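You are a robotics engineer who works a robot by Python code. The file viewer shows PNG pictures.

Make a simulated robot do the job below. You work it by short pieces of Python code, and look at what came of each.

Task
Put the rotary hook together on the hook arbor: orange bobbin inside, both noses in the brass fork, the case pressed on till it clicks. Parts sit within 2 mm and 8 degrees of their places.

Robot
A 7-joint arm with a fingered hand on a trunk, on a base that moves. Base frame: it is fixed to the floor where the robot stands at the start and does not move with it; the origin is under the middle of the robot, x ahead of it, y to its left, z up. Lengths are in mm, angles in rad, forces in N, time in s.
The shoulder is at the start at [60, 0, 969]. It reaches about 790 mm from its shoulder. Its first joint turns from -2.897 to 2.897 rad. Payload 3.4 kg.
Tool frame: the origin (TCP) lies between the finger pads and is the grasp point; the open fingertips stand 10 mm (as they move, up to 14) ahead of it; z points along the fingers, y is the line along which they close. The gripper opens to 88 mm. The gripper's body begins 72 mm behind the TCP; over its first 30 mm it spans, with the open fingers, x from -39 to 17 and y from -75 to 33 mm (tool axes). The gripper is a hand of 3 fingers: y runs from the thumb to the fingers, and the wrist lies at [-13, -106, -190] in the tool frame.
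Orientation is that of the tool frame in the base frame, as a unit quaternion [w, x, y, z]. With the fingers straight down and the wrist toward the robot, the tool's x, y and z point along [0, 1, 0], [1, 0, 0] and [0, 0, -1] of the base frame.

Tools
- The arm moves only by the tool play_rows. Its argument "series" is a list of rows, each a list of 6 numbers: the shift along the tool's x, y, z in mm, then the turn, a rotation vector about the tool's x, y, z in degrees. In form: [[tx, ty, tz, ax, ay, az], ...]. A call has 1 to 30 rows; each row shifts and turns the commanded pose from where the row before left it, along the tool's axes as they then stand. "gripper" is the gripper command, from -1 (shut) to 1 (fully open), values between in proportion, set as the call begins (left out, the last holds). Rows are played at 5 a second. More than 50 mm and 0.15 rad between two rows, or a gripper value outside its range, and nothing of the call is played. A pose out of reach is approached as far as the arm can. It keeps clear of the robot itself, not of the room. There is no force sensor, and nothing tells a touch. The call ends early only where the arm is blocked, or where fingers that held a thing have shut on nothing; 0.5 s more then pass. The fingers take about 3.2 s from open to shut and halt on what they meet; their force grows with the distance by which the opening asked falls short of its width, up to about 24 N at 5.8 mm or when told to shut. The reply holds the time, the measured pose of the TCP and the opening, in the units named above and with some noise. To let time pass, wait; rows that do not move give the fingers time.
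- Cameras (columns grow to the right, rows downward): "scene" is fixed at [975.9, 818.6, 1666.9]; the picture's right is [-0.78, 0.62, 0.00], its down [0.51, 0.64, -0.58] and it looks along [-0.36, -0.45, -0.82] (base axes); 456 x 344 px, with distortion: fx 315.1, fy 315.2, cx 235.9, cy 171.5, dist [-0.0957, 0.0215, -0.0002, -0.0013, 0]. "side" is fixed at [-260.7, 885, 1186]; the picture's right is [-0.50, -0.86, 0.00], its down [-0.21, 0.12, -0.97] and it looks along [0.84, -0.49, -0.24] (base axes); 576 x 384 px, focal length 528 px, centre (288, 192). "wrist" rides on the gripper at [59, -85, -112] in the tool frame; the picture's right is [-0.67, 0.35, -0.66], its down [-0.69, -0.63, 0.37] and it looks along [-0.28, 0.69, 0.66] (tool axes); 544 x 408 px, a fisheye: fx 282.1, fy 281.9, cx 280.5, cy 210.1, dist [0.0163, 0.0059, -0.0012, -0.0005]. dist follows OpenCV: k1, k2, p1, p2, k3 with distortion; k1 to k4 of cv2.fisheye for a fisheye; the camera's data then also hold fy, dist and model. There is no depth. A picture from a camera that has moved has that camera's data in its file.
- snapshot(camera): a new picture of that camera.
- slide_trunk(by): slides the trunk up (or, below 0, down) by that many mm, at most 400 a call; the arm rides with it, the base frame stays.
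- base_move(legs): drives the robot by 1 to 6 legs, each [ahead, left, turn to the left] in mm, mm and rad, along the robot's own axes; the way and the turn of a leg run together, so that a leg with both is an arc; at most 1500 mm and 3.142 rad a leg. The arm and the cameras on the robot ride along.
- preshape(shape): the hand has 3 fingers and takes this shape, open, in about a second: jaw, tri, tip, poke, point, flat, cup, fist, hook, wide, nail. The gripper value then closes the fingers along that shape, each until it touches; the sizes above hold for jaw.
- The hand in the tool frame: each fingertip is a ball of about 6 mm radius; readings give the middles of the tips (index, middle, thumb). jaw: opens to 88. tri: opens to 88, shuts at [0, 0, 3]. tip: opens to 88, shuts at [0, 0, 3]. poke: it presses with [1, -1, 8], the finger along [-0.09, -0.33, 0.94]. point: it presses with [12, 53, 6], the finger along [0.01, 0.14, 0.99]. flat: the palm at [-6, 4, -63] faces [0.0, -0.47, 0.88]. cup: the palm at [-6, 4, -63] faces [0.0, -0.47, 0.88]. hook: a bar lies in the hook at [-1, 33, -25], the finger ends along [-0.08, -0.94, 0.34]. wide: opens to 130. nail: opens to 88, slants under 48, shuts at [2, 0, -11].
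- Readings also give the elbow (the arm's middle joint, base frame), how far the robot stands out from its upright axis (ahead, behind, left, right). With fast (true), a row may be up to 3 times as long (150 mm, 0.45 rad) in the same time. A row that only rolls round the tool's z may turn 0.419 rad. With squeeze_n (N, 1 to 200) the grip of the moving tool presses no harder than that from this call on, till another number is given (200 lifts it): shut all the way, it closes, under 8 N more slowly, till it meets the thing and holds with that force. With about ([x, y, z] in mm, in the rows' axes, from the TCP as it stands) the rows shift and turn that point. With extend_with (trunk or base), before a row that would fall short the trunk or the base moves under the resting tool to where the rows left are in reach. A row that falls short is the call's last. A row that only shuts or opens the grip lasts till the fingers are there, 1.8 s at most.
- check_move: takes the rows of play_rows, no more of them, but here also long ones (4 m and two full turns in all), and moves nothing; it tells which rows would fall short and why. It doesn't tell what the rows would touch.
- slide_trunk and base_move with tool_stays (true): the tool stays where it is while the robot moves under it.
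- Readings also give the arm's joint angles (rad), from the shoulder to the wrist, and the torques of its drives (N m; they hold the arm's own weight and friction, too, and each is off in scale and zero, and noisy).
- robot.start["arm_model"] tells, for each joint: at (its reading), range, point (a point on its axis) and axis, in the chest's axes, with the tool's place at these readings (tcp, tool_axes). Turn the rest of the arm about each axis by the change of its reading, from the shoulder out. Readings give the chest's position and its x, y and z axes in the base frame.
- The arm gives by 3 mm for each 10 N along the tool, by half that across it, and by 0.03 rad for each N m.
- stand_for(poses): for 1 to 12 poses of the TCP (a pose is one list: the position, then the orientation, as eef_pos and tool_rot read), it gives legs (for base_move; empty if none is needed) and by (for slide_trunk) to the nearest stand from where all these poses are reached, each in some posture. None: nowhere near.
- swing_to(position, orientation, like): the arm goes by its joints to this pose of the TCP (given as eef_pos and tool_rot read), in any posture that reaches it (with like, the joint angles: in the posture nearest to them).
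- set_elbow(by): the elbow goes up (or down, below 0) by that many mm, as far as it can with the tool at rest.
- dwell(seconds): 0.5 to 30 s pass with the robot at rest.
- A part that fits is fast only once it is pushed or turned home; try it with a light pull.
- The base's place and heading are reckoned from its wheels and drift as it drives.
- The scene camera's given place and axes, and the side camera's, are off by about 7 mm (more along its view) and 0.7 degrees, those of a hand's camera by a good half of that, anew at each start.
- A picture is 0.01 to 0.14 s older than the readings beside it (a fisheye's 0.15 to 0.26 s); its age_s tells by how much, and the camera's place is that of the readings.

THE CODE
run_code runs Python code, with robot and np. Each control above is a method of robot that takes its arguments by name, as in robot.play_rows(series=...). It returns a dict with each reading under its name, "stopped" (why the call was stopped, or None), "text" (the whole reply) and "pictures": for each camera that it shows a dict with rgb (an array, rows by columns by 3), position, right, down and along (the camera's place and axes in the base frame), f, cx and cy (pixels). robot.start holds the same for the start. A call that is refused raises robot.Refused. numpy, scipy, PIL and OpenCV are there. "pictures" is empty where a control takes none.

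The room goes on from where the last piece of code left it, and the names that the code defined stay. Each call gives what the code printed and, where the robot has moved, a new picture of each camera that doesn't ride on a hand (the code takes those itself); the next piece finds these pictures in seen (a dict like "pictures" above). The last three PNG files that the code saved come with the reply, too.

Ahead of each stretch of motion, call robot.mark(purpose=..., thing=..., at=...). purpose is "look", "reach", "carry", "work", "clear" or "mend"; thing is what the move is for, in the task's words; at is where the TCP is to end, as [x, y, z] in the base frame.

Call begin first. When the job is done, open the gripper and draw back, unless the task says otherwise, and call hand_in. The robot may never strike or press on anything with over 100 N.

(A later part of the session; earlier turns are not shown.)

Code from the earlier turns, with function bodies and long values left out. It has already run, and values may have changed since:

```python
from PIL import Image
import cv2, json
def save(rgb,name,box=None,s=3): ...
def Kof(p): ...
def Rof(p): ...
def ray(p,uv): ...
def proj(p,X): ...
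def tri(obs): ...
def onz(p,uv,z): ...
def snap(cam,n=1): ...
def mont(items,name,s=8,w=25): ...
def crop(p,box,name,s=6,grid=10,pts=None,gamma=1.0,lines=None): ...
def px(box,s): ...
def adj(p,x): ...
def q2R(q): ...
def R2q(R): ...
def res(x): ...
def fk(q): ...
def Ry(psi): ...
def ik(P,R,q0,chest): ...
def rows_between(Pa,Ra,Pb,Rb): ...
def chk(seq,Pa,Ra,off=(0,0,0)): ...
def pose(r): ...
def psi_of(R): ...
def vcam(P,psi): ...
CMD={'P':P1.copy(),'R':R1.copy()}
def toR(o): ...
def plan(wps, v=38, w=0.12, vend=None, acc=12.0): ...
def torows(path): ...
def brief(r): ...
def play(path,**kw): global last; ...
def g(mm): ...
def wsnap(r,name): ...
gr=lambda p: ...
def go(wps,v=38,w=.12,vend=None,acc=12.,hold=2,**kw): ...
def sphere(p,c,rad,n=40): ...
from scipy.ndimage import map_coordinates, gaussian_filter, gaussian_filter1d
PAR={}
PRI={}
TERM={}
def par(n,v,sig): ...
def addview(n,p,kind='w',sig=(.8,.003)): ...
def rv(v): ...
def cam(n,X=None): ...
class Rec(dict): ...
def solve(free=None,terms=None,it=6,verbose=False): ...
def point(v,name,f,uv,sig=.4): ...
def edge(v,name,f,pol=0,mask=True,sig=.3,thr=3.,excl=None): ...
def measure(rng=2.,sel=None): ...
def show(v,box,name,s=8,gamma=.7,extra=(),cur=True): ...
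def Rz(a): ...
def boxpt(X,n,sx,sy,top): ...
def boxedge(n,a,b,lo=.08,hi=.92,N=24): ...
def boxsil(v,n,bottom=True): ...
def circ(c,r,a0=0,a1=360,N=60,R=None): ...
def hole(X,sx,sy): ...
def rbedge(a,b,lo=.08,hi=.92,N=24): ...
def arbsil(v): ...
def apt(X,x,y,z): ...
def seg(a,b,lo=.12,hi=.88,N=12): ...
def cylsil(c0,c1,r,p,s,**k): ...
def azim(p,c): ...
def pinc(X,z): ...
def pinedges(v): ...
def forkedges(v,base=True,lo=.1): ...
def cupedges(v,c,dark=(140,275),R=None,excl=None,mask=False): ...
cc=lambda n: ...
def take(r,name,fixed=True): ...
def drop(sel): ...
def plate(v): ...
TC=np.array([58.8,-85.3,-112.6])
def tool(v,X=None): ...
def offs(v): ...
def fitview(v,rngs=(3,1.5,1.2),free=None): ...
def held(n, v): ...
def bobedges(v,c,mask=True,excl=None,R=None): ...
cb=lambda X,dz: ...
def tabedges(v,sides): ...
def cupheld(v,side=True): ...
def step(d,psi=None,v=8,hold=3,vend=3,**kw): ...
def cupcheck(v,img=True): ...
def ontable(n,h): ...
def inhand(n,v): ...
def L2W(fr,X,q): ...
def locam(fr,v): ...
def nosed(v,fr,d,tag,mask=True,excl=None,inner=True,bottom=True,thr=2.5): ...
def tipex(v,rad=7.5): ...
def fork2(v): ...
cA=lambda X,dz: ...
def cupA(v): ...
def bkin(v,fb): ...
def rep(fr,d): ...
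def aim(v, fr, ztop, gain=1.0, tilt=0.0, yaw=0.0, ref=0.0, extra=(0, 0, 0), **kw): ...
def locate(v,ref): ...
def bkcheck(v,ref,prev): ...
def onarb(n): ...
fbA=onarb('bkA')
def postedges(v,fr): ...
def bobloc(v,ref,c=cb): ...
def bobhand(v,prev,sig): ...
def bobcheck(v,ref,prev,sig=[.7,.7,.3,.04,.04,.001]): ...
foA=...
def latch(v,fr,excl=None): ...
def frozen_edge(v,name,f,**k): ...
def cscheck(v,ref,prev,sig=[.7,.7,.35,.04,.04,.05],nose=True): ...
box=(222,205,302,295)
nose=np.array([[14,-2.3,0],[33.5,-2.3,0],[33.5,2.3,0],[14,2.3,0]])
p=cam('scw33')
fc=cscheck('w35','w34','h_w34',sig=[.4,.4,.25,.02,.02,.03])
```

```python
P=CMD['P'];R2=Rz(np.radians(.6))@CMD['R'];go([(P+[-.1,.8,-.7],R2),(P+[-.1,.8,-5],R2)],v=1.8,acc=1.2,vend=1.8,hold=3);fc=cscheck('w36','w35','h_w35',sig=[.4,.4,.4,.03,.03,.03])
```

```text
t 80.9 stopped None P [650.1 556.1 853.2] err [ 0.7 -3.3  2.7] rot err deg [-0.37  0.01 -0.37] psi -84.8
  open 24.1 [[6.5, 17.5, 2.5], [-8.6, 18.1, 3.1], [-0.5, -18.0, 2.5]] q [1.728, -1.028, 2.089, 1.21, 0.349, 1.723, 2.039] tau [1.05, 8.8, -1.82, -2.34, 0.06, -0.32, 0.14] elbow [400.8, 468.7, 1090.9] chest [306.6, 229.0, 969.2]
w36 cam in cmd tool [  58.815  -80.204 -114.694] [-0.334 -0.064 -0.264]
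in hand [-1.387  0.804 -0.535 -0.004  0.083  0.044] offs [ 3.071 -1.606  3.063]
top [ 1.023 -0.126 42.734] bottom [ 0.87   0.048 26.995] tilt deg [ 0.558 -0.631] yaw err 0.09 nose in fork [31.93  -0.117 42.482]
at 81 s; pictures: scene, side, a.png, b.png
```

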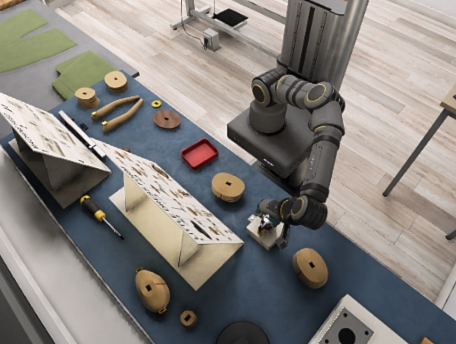

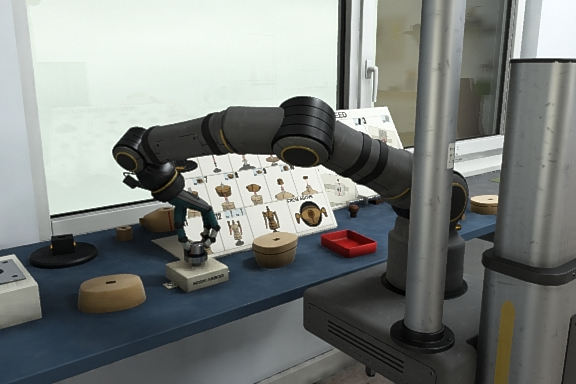

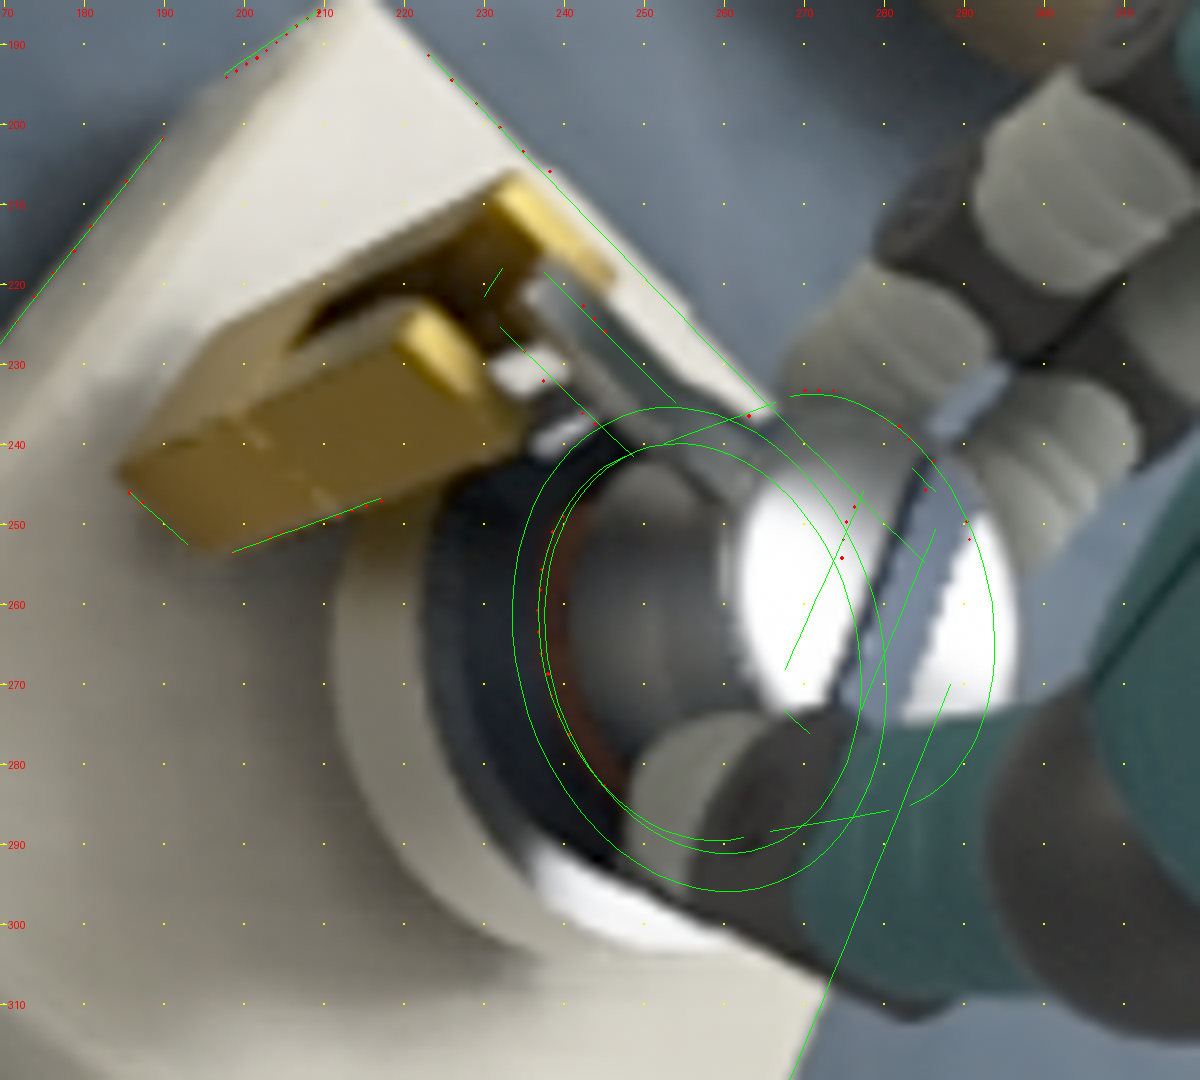

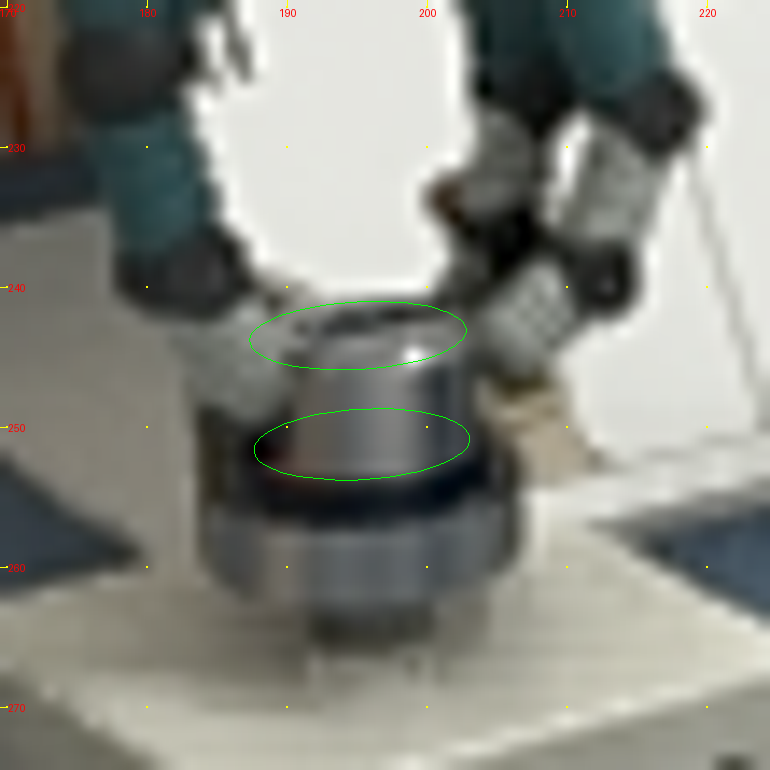

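```python
v='w36';n='h_w36';PRI[n]=(np.array([-2,.8,-1.5,-.03,.2,.04]),np.array([1.5,.8,1.5,.1,.2,.1]));PAR[n]=PRI[n][0].copy();Z=px((170,185),8)
drop(lambda k:k[0]==v and k[1][:2] in('cs','lx','ly'))
for nm,q,uv in[('a',[33.2,0,0],Z(540,275)),('b',[2.6,-10.5,2.4],Z(928,452)),('c',[-2.5,-10.5,2.4],Z(982,505))]: point(v,'m'+nm,lambda X,q=q:L2W(fc,X,q),uv,.5)
def oncurve(v,name,f,uvs,sig=.4):
    uvs=np.array(uvs,float)
    def fn(X):
        c=proj(cam(v,X),f(X));o=[]
        for q in uvs:
            i=min(np.linalg.norm(c-q,axis=1).argmin(),len(c)-2);t=c[i+1]-c[i];o.append((t[0]*(q-c[i])[1]-t[1]*(q-c[i])[0])/np.linalg.norm(t))
        return np.array(o)
    TERM[(v,name)]=(fn,sig,1.)
oncurve(v,'m1',lambda X:L2W(fc,X,circ([0,0,-15.7],14.6,N=200)),[Z(566,620),Z(580,535),Z(590,710),Z(625,478)])
oncurve(v,'m2',lambda X:L2W(fc,X,circ([0,0,0],14.6,N=200)),[Z(1019,630),Z(1003,550),Z(722,570),Z(850,390)])
oncurve(v,'m3',lambda X:L2W(fc,X,seg(np.array([2.6,-10,0]),np.array([2.6,10,0]),N=50)),[Z(860,600),Z(838,670)])
solve([n]);print(PAR[n]);rep(fc,'csd')
drop(lambda k:k[0]==v and k[1][0]=='m')
nosed(v,fc,'csd','cs',inner=False,excl=tipex(v,6.3)[6:],mask=False);latch(v,fc,excl=tipex(v,5.5)[6:]);print(fitview(v,(1.2,1),free=[n]));print(PAR[n]);rep(fc,'csd')
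rim=L2W(fc,PAR,circ([0,0,-15.7],14.6,0,315,8))-pinc(PAR,0);print(np.c_[np.degrees(np.arctan2(rim[:,1],rim[:,0])),np.hypot(rim[:,0],rim[:,1]),rim[:,2]].round(1))
ex=[L2W(fbA,PAR,circ([0,0,0],15.2)),L2W(foA,PAR,circ([0,0,0],12.6))]
show(v,(200,200,310,310),'a.png',10,.6,extra=ex);crop(cam(v),(200,200,310,310),'c.png',10,gamma=.5,grid=0)
show('sd'+v,(175,225,220,270),'b.png',18,.7,extra=[L2W(fc,PAR,circ([0,0,0],14.6)),L2W(fc,PAR,circ([0,0,-15.7],14.6)),L2W(fc,PAR,nose)])
```

```text
[-2.361  0.852 -2.87   0.037  0.082  0.062]
top [ 0.278 -0.281 45.147] bottom [ 0.057  0.531 29.429] tilt deg [ 0.802 -2.954] yaw err 1.03 nose in fork [31.166  0.341 44.963]
{'h_w36': array([0.193, 0.323, 0.384, 0.013, 0.01 , 0.008])}
[-2.354  0.333 -3.844  0.038  0.117  0.087]
top [ 0.327  0.23  46.125] bottom [ 0.642  1.109 30.412] tilt deg [-1.149 -3.2  ] yaw err 2.35 nose in fork [31.25   1.552 47.043]
[[  13.7   15.3   30.9]
 [  55.8   15.7   31.3]
 [  97.6   15.5   31.2]
 [ 140.7   14.8   30.7]
 [-173.8   13.9   30. ]
 [-125.6   13.4   29.6]
 [ -76.8   13.6   29.7]
 [ -30.1   14.5   30.2]]
at 81 s; pictures: a.png, c.png, b.png
```

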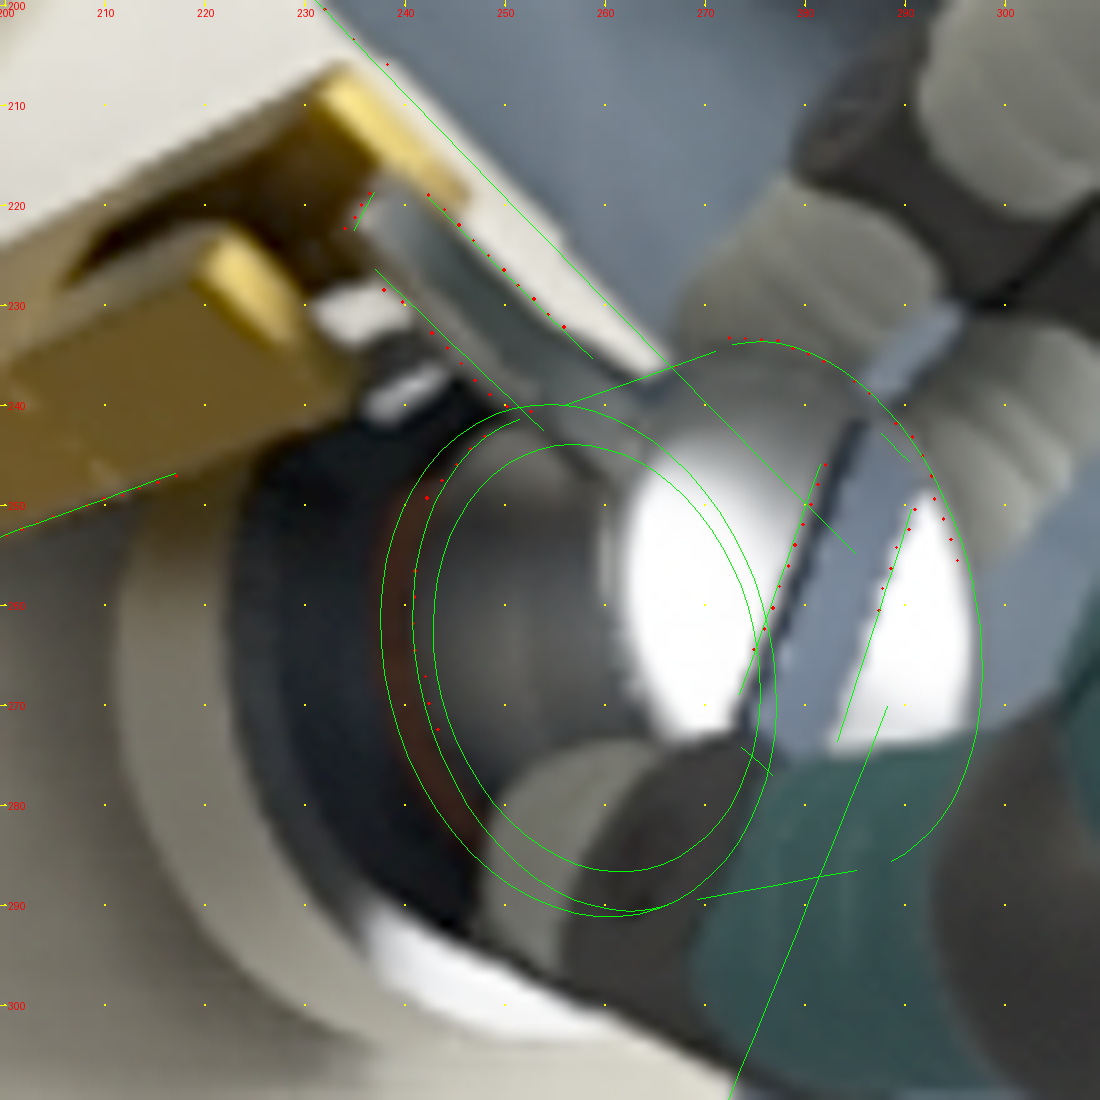

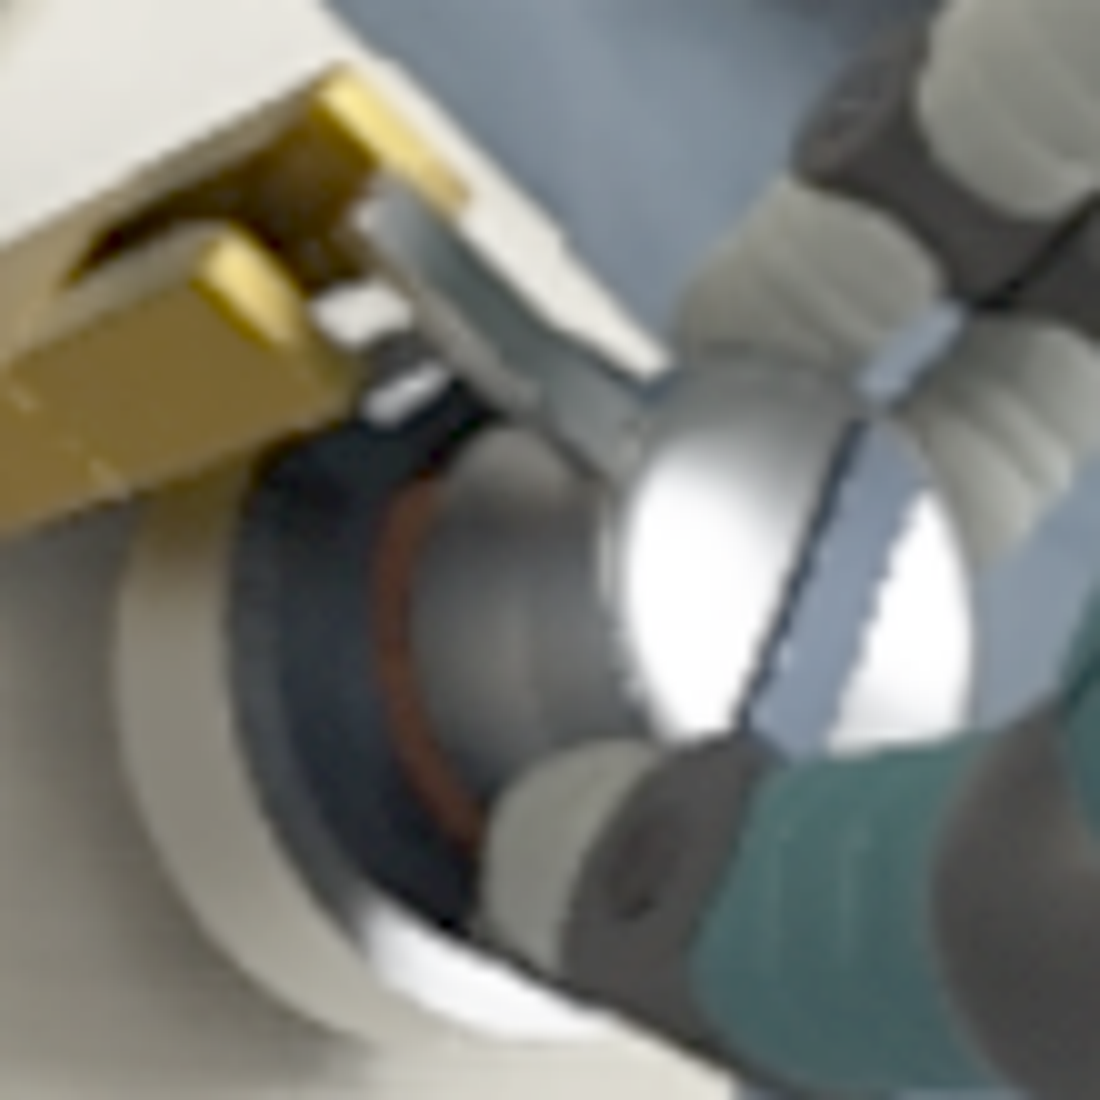

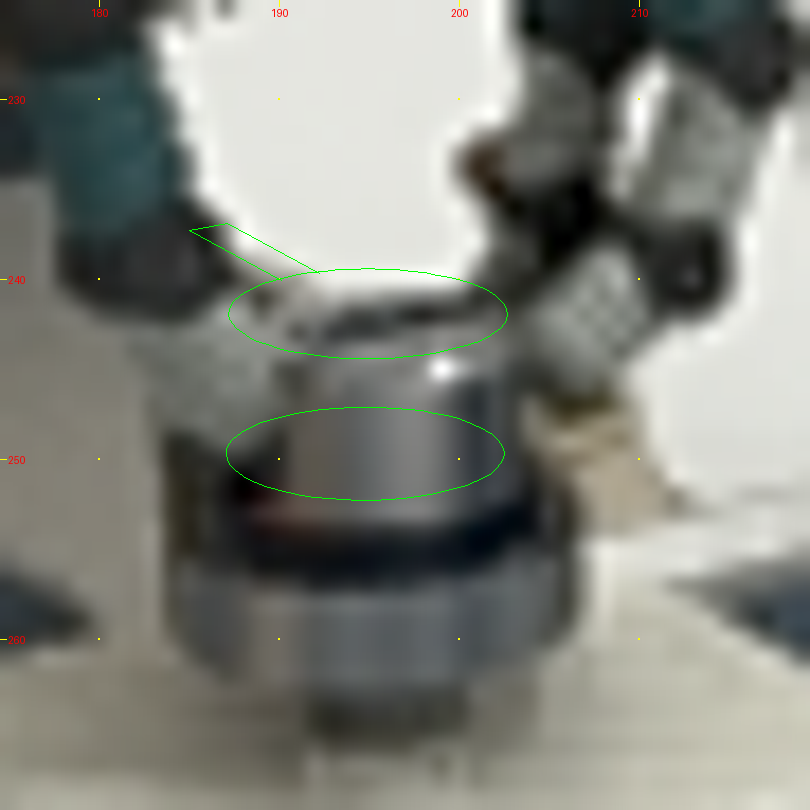

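```python
v='w29';edge(v,'boo',lambda X,p:L2W(foA,X,circ([0,0,0],X['bobd'][0],N=48)),mask=False,excl=tipex(v,6.5)[6:])
edge(v,'bki',lambda X,p:L2W(fbA,X,circ([0,0,0],X['bkd'][1],N=48)),mask=False,excl=tipex(v,6.5)[6:]+[(288,262,22)]);edge(v,'bko',lambda X,p:L2W(fbA,X,circ([0,0,0],X['bkd'][0],20,110,N=20)),mask=False,excl=tipex(v,6.5)[6:])
print(fitview(v,(1.5,1),free=['boA']),PAR['boA'],PAR['bkA'])
def rect(v,z,name=None,s=22,w=21,gamma=.5):
    p=cam(v);g_=np.arange(-w,w,1/s);X_,Y_=np.meshgrid(g_,-g_);c=pinc(PAR,z);uv=proj(p,np.c_[X_.ravel(),Y_.ravel(),0*X_.ravel()]+c).astype(np.float32)
    im=cv2.remap((255*(p['rgb']/255.)**gamma).astype(np.uint8),uv[:,0].reshape(X_.shape),uv[:,1].reshape(X_.shape),cv2.INTER_CUBIC)
    for r_,col in((12.65,(255,0,0)),(14.6,(0,255,0))):
        for a in np.radians(np.arange(0,360,6)): cv2.circle(im,(int(round((w+r_*np.cos(a))*s)),int(round((w-r_*np.sin(a))*s))),1,col,-1)
    return im
Image.fromarray(np.hstack([rect('w29',29.3,s=18),rect('w36',29.3,s=18)])).save('a.png')
Image.fromarray(np.hstack([rect('w33',29.3,s=18),rect('w35',31.0,s=18)])).save('b.png')
Image.fromarray(np.vstack([np.hstack([np.array(crop(cam('sd'+u),(180,234,212,262),None,24,gamma=.6,grid=5)) for u in us]) for us in(('w30','w34'),('w35','w36'))])).save('c.png')
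```

```text
{'boA': array([0.113, 0.371, 0.422, 0.009, 0.012, 0.001])} [ 0.411 -0.032 29.325 -0.021  0.01   0.   ] [ 0.185  0.077 27.929  0.008  0.009 -0.02 ]
at 81 s; pictures: a.png, b.png, c.png
```

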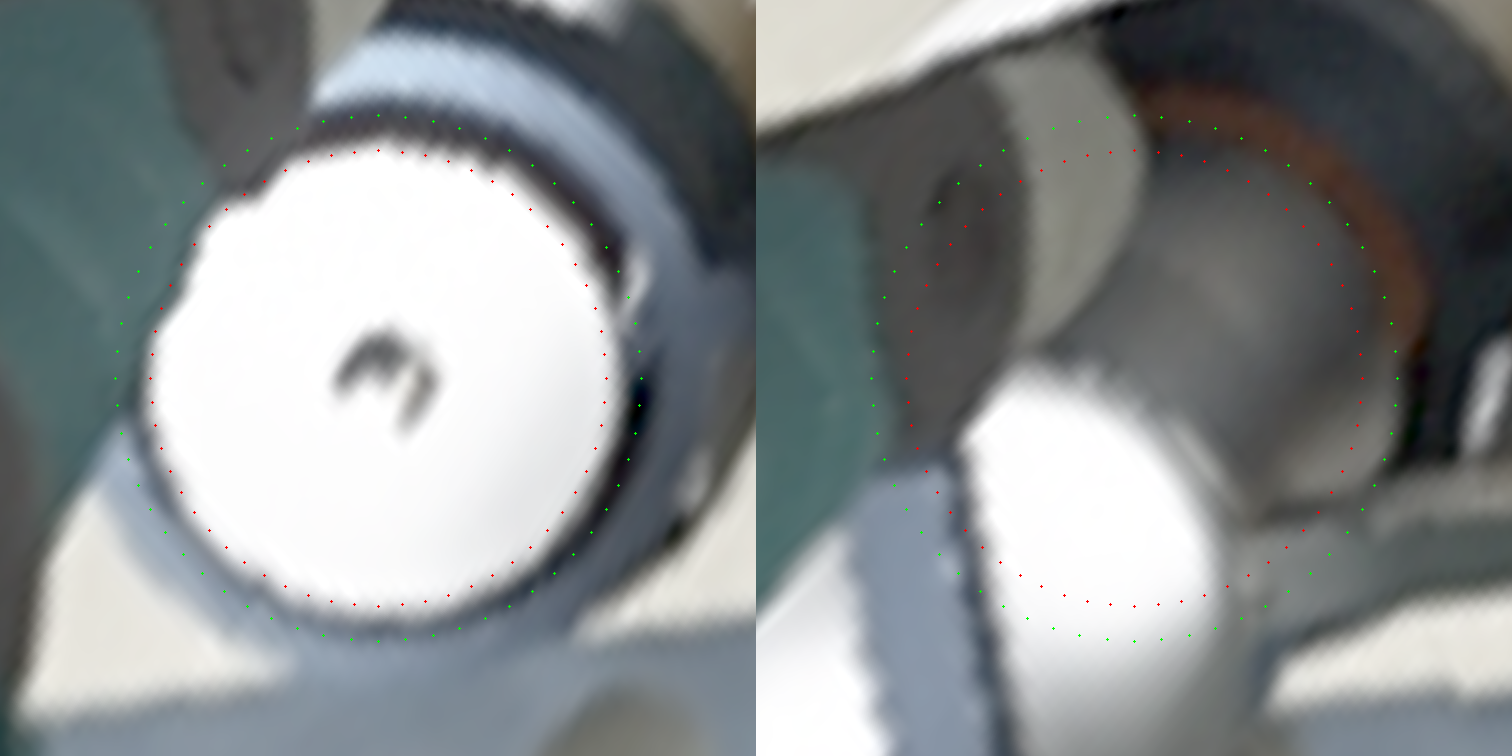

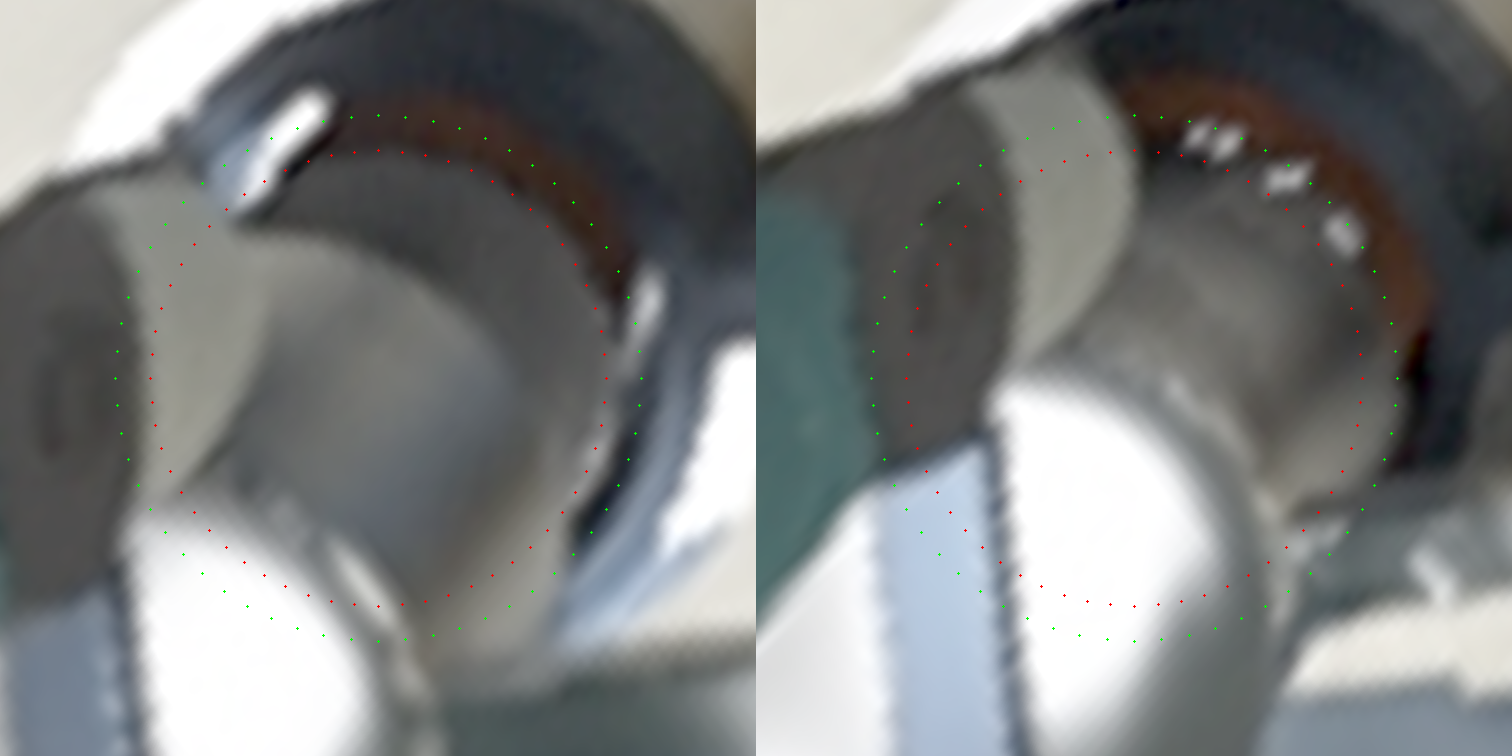

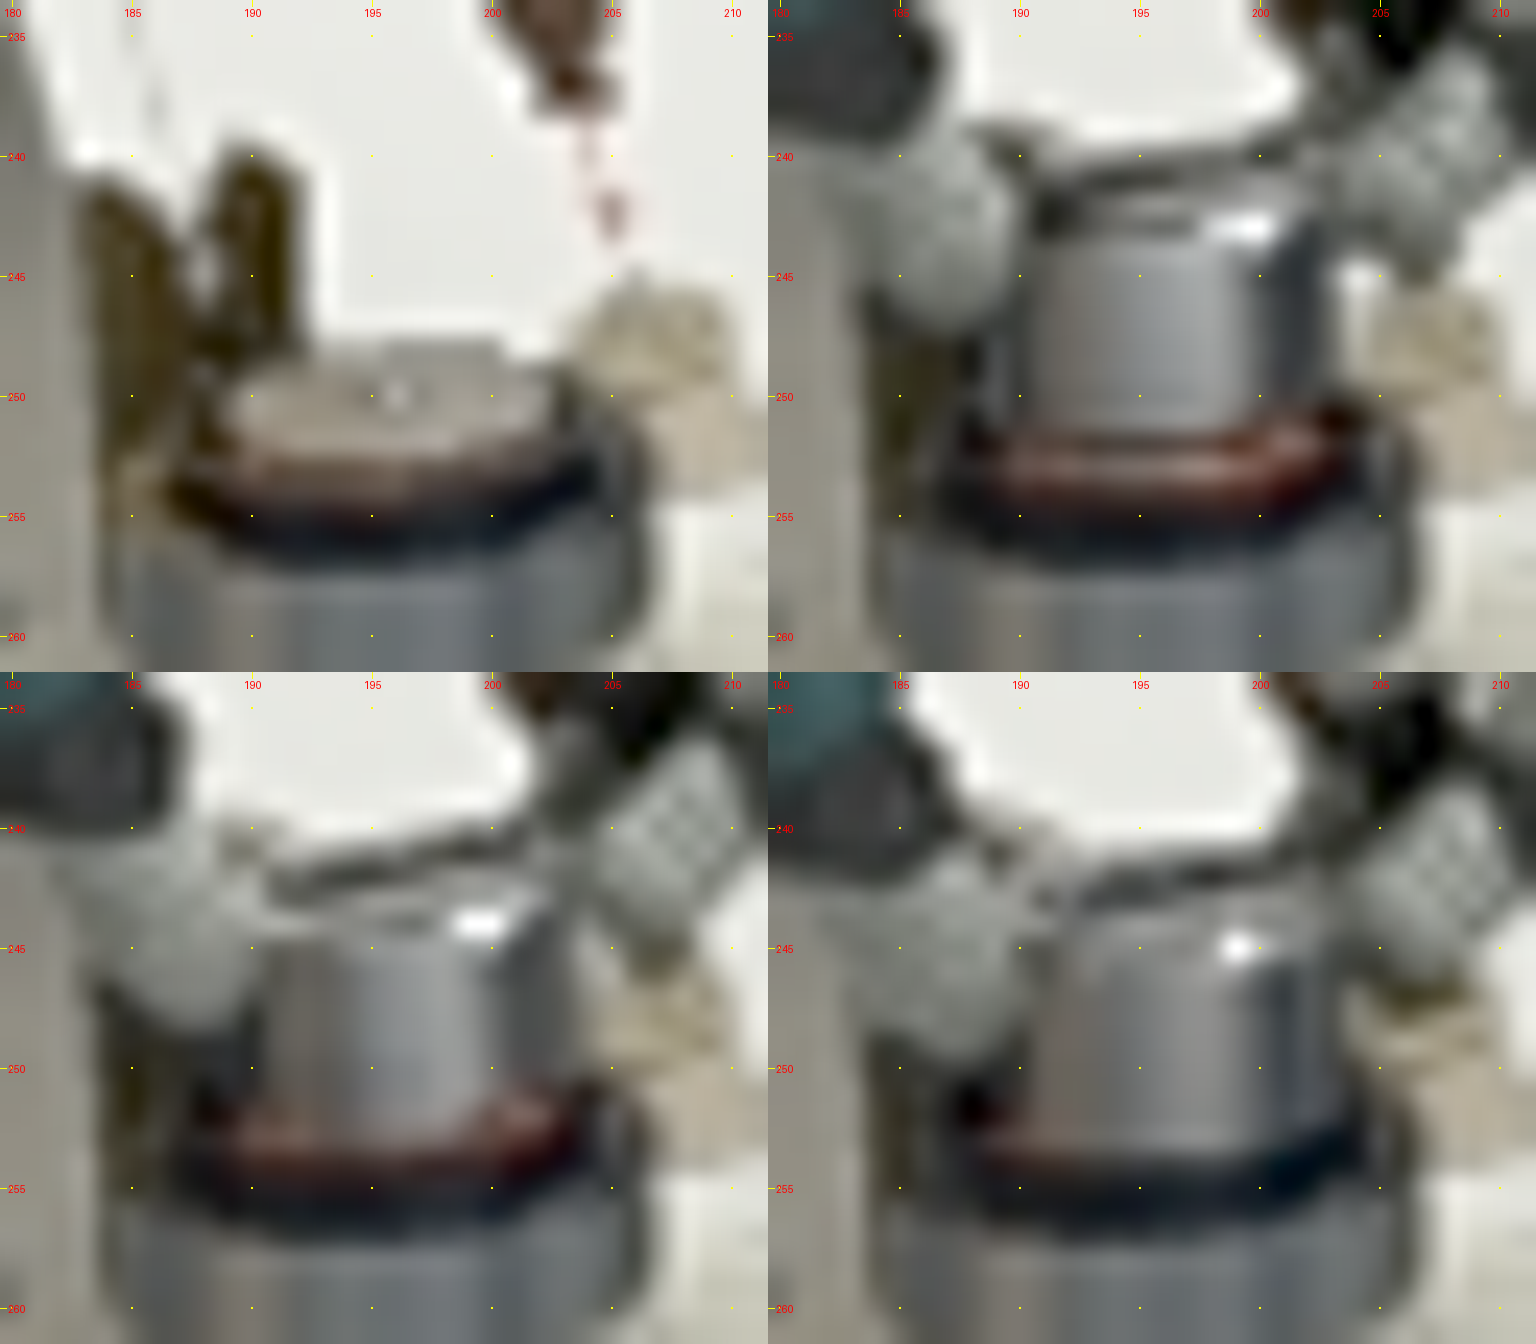

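```python
robot.mark(purpose='mend',thing='bobbin case',at=[float(x) for x in pinc(PAR,44)])
PAR['h_w36']=np.array([-2.4,.9,-2.7,.037,.09,.06])
P,Rt=tool('w36');b=L2W(fc,PAR,[0,0,-15.7]);dR=rv(np.radians([-2.5,0,0]));d=(b-(P+dR@(b-P)))+[.1,.8,2.1];print(d)
go([(CMD['P']+d*[.3,.3,.7],rv(np.radians([-.75,0,0]))@CMD['R']),(CMD['P']+d,dR@CMD['R'])],v=2,acc=1.5,vend=1.5,hold=3)
fc=cscheck('w37','w36','h_w36',sig=[.4,.3,.3,.03,.03,.03])
def cmp(v,zs,ref):
    a=np.hstack([rect(v,z,s=18) for z in zs]);b=np.hstack([np.array(crop(cam('sd'+u),(180,234,212,262),None,24,gamma=.6,grid=5)) for u in(ref,v)])
    Image.fromarray(np.vstack([a,b[:,:a.shape[1]]])).save('c.png')
cmp('w37',(29.3,30.5),'w36')
```

```text
[0.1   1.357 2.074]
t 82.5 stopped None P [649.6 557.7 853.3] err [ 0.1 -3.   0.8] rot err deg [-0.28 -0.   -0.15] psi -84.5
  open 23.6 [[6.1, 17.0, 3.5], [-8.6, 18.1, 3.1], [0.1, -19.1, 2.8]] q [1.744, -1.059, 2.091, 1.157, 0.337, 1.768, 2.042] tau [0.86, 10.47, -2.82, -2.53, -0.28, -0.02, 0.18] elbow [403.7, 469.0, 1081.2] chest [306.8, 229.3, 969.2]
w37 cam in cmd tool [  58.81   -81.405 -113.801] [-0.197 -0.087 -0.017]
in hand [-2.285  0.735 -2.477  0.032  0.132  0.08 ] offs [ 2.846 -1.479  2.121]
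top [ 0.188  1.434 45.922] bottom [ 0.736  1.587 30.192] tilt deg [-1.994 -0.559] yaw err 2.29 nose in fork [31.271  2.729 47.038]
at 83 s; pictures: scene, side, a.png, b.png, c.png
```

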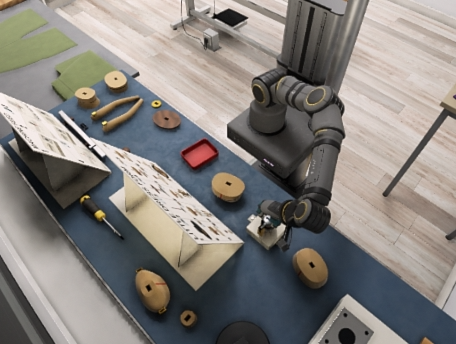

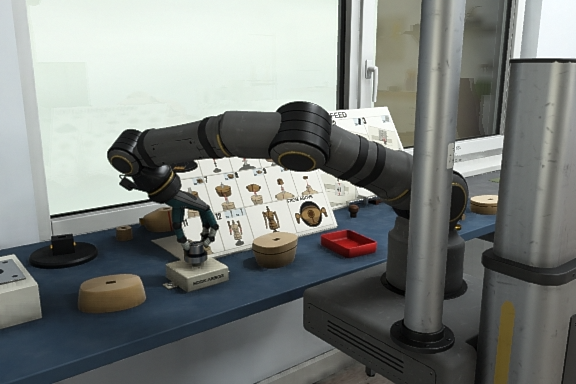

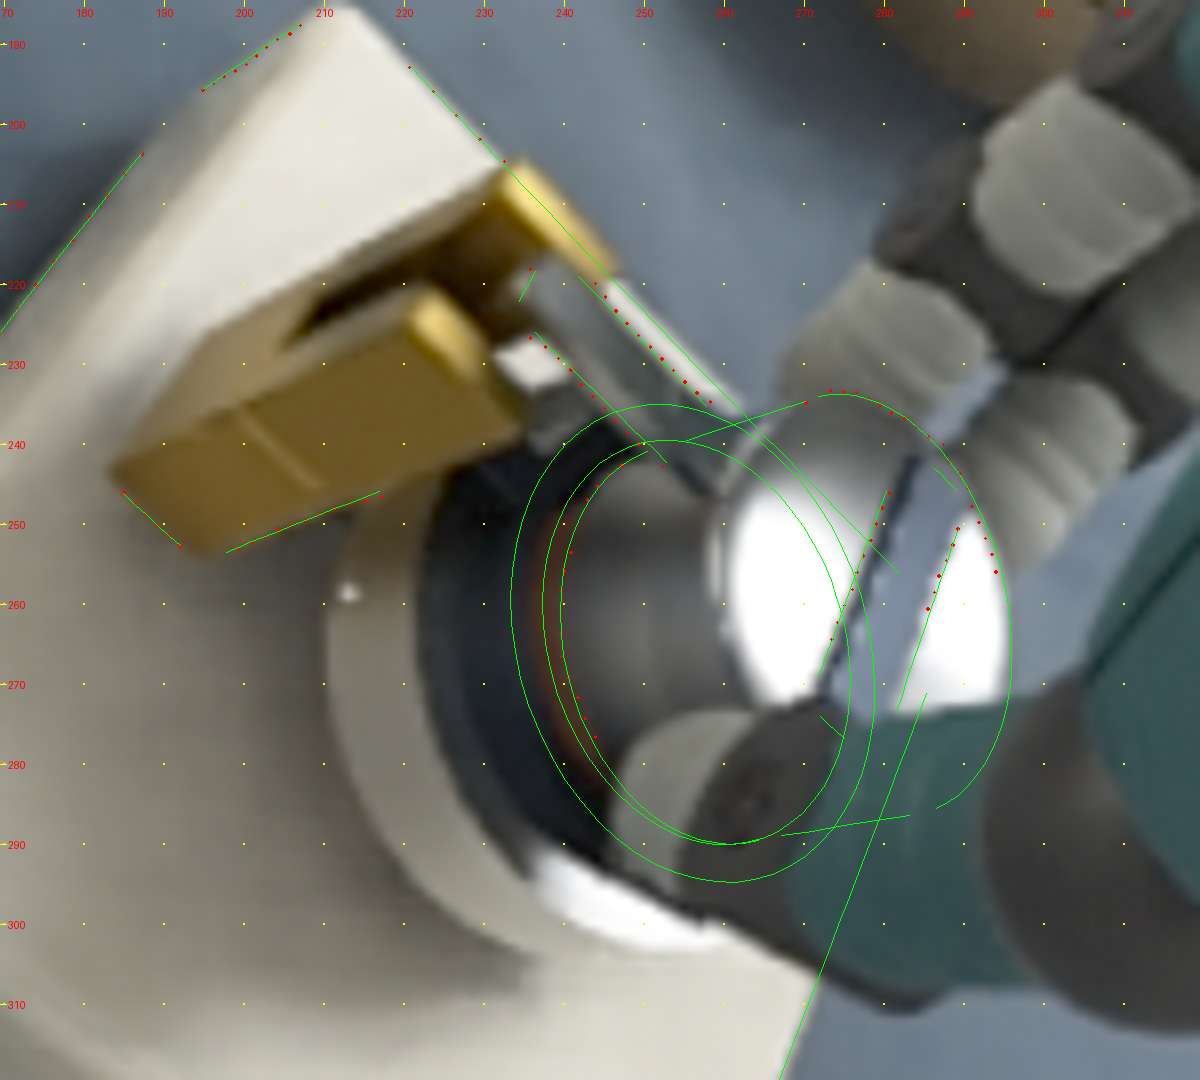

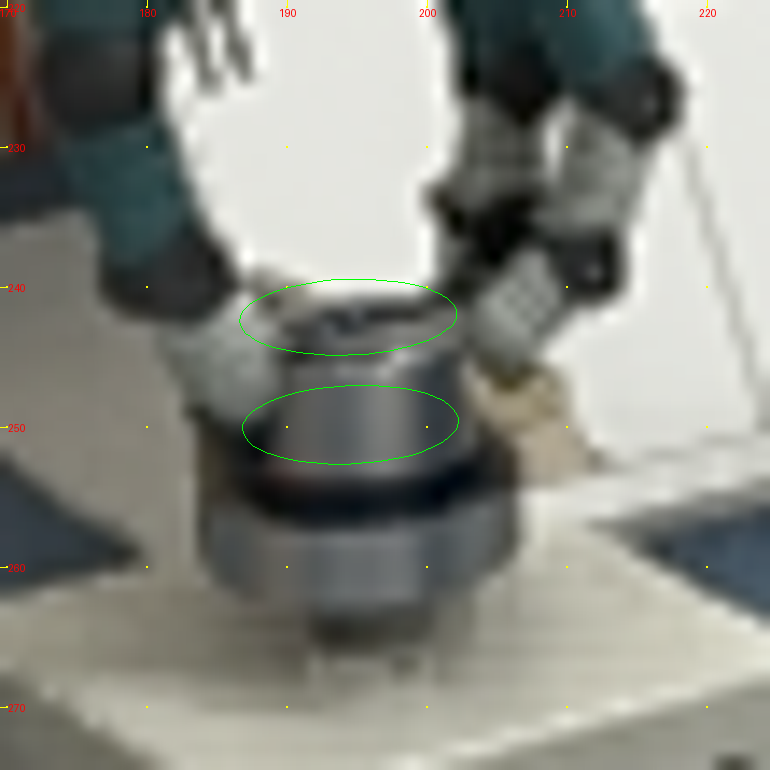

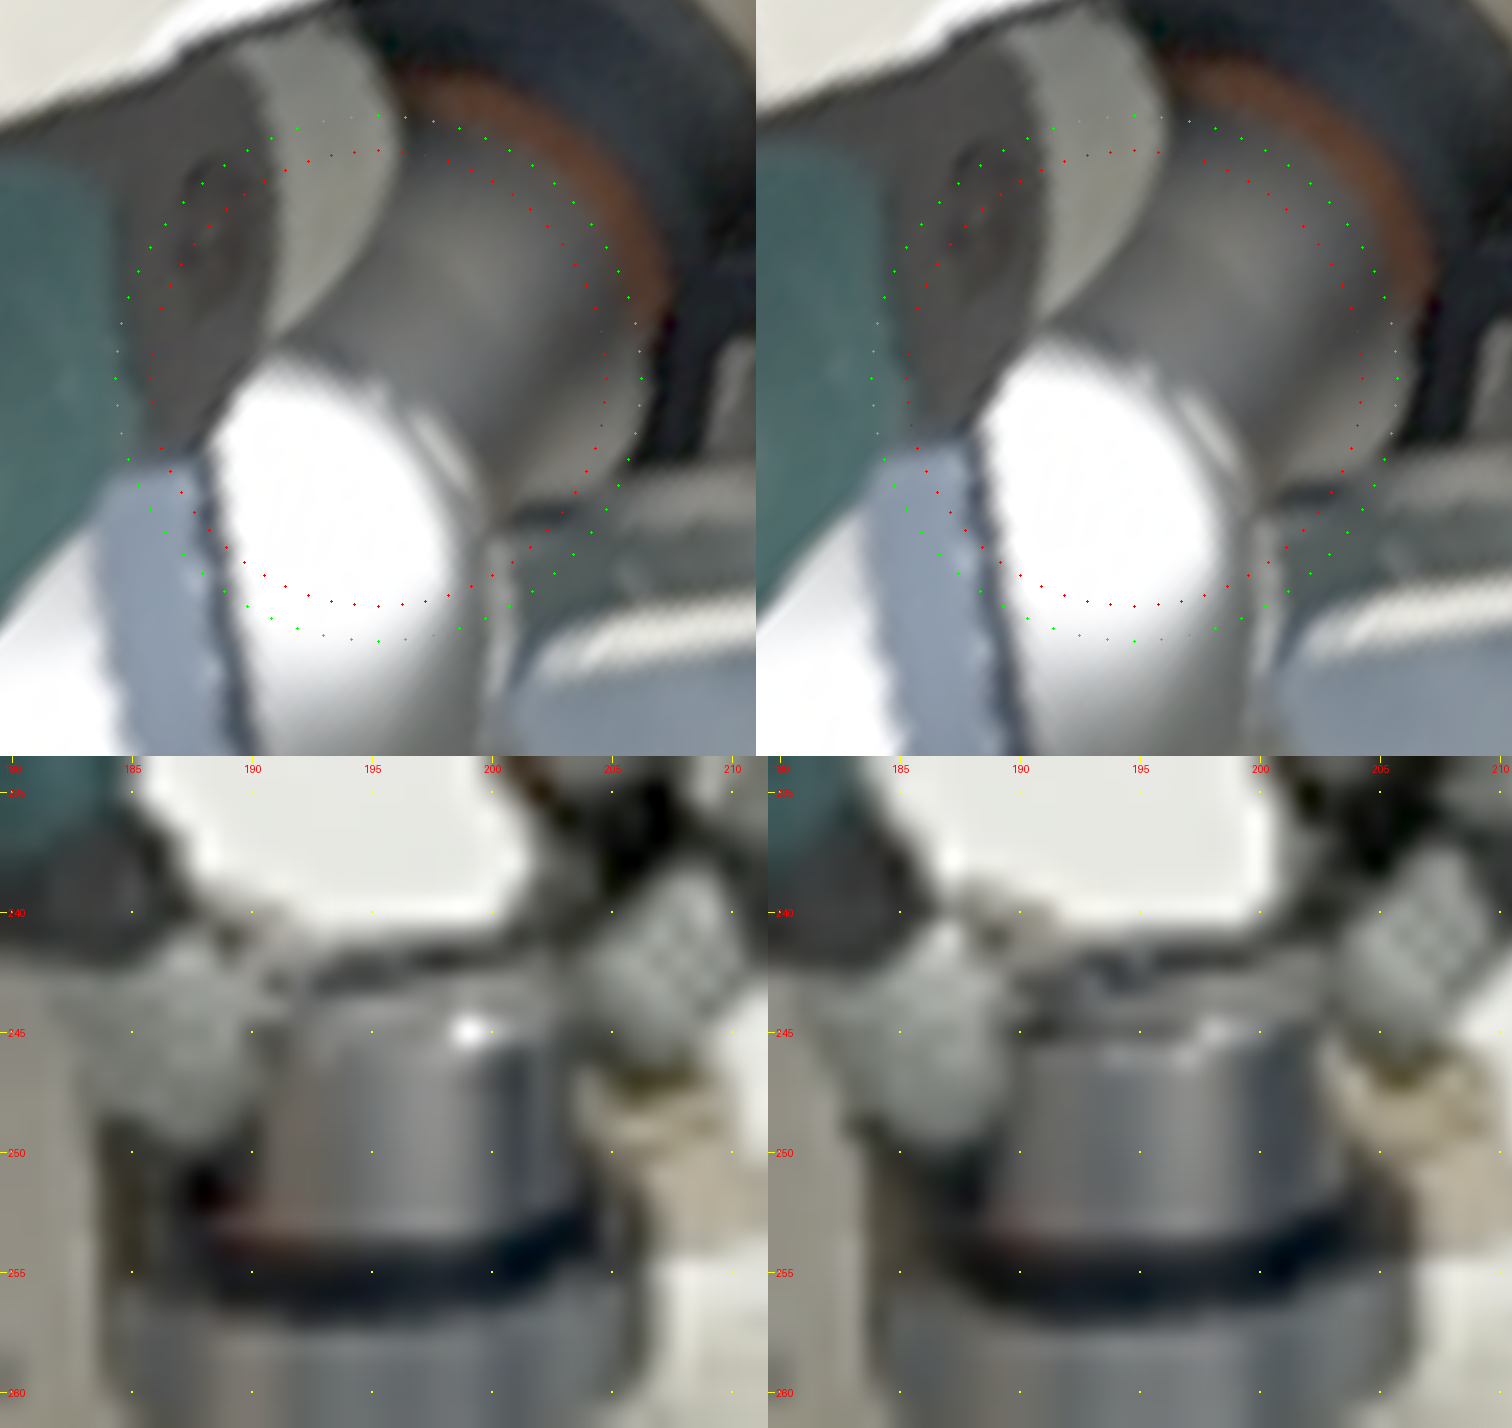

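```python
def radial(v,z,azs,r0=10,r1=30):
    p=cam(v);rr=np.arange(r0,r1,.05);out=[]
    for az in azs:
        pr=0
        for a in np.radians(az+np.arange(-6,7,2)):
            uv=proj(p,pinc(PAR,z)+np.c_[rr*np.cos(a),rr*np.sin(a),0*rr]);pr=pr+np.stack([map_coordinates(p['lin'][...,k],[uv[:,1],uv[:,0]],order=3) for k in range(3)],-1)/7
        out.append(pr)
    return rr,np.array(out)
rows=[]
for az in(25,55,80):
    for u in('w29','w33','w34','w35','w36','w37'):
        rr,pr=radial(u,28,[az]);im=np.repeat(np.repeat(255*np.clip(pr/140,0,1)**.7,40,0),3,1).astype(np.uint8).copy()
        for k in range(20): im[:5,k*60]=(255,255,0)
        cv2.putText(im,f'{u} {az}',(1080,28),0,.6,(255,0,0));rows.append(im)
    rows.append(np.full((10,1200,3),255,np.uint8))
Image.fromarray(np.vstack(rows)).save('a.png')
Image.fromarray(np.hstack([np.array(crop(cam('sc'+u),(255,208,280,236),None,16,gamma=.8,grid=5)) for u in('w34','w35','w36','w37')])).save('b.png')
for u in('w34','w35','w36','w37'): print(u,tool(u)[0]-pinc(PAR,0))
```

```text
w34 [ 3.943 -0.628 46.565]
w35 [ 2.101 -0.048 46.11 ]
w36 [ 2.159  0.763 42.087]
w37 [ 2.034  2.248 43.219]
at 83 s; pictures: a.png, b.png
```

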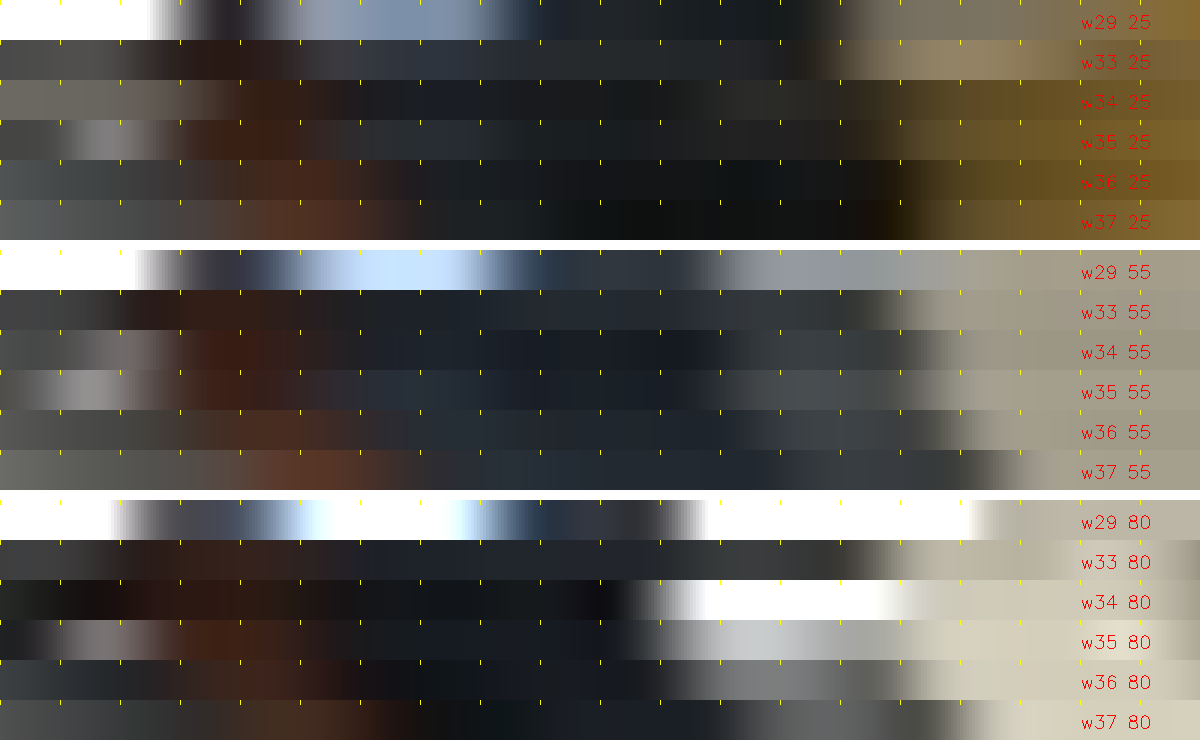

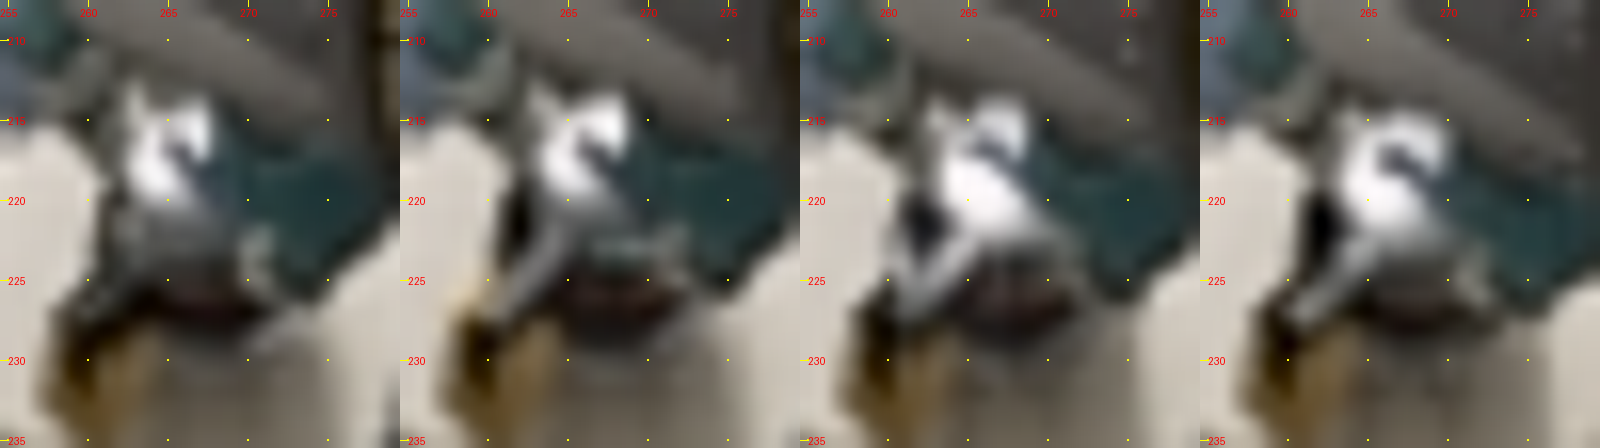

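```python
P,Rt=tool('w37');b=L2W(fc,PAR,[0,0,-15.7]);dR=rv(np.radians([-.3,1.8,-1.8]));d=(b-(P+dR@(b-P)))+[0,0,2.6];print(d)
go([(CMD['P']+[0,0,1.6],CMD['R']),(CMD['P']+d,dR@CMD['R'])],v=2.5,acc=1.6,vend=1.5,hold=3)
PAR['h_w37'][:3]+=1.6*(-TC/np.linalg.norm(TC))
fc=cscheck('w38','w37','h_w37',sig=[.3,.3,.15,.03,.03,.03]);cmp('w38',(29.3,31),'w37')
rows=[]
for az in(25,55,80):
    for u in('w33','w34','w35','w36','w37','w38'):
        rr,pr=radial(u,28,[az]);im=np.repeat(np.repeat(255*np.clip(pr/140,0,1)**.7,30,0),3,1).astype(np.uint8).copy()
        for k in range(20): im[:5,k*60]=(255,255,0)
        cv2.putText(im,f'{u} {az}',(1080,24),0,.6,(255,0,0));rows.append(im)
    rows.append(np.full((10,1200,3),255,np.uint8))
Image.fromarray(np.vstack(rows)).save('d.png')
```

```text
[0.43  0.017 2.545]
t 83.7 stopped None P [651.3 557.9 855.3] err [ 1.4 -2.9  0.2] rot err deg [-0.01  0.01  0.14] psi -86.0
  open 23.6 [[4.7, 18.6, 3.0], [-8.6, 18.1, 3.1], [0.3, -17.6, 2.3]] q [1.784, -1.072, 2.103, 1.105, 0.356, 1.82, 2.042] tau [1.26, 10.95, -3.23, -2.76, -0.39, 0.21, 0.15] elbow [415.1, 470.0, 1080.7] chest [307.0, 229.4, 969.2]
w38 cam in cmd tool [  59.164  -81.497 -113.955] [-0.07   0.111  0.307]
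in hand [-2.538  1.415 -1.261 -0.011  0.161  0.078] offs [ 2.407 -0.257  1.902]
top [-0.107  1.993 47.162] bottom [ 0.4    1.456 31.438] tilt deg [-1.845  1.953] yaw err 0.87 nose in fork [31.085  2.557 47.99 ]
at 84 s; pictures: scene, side, b.png, c.png, d.png
```

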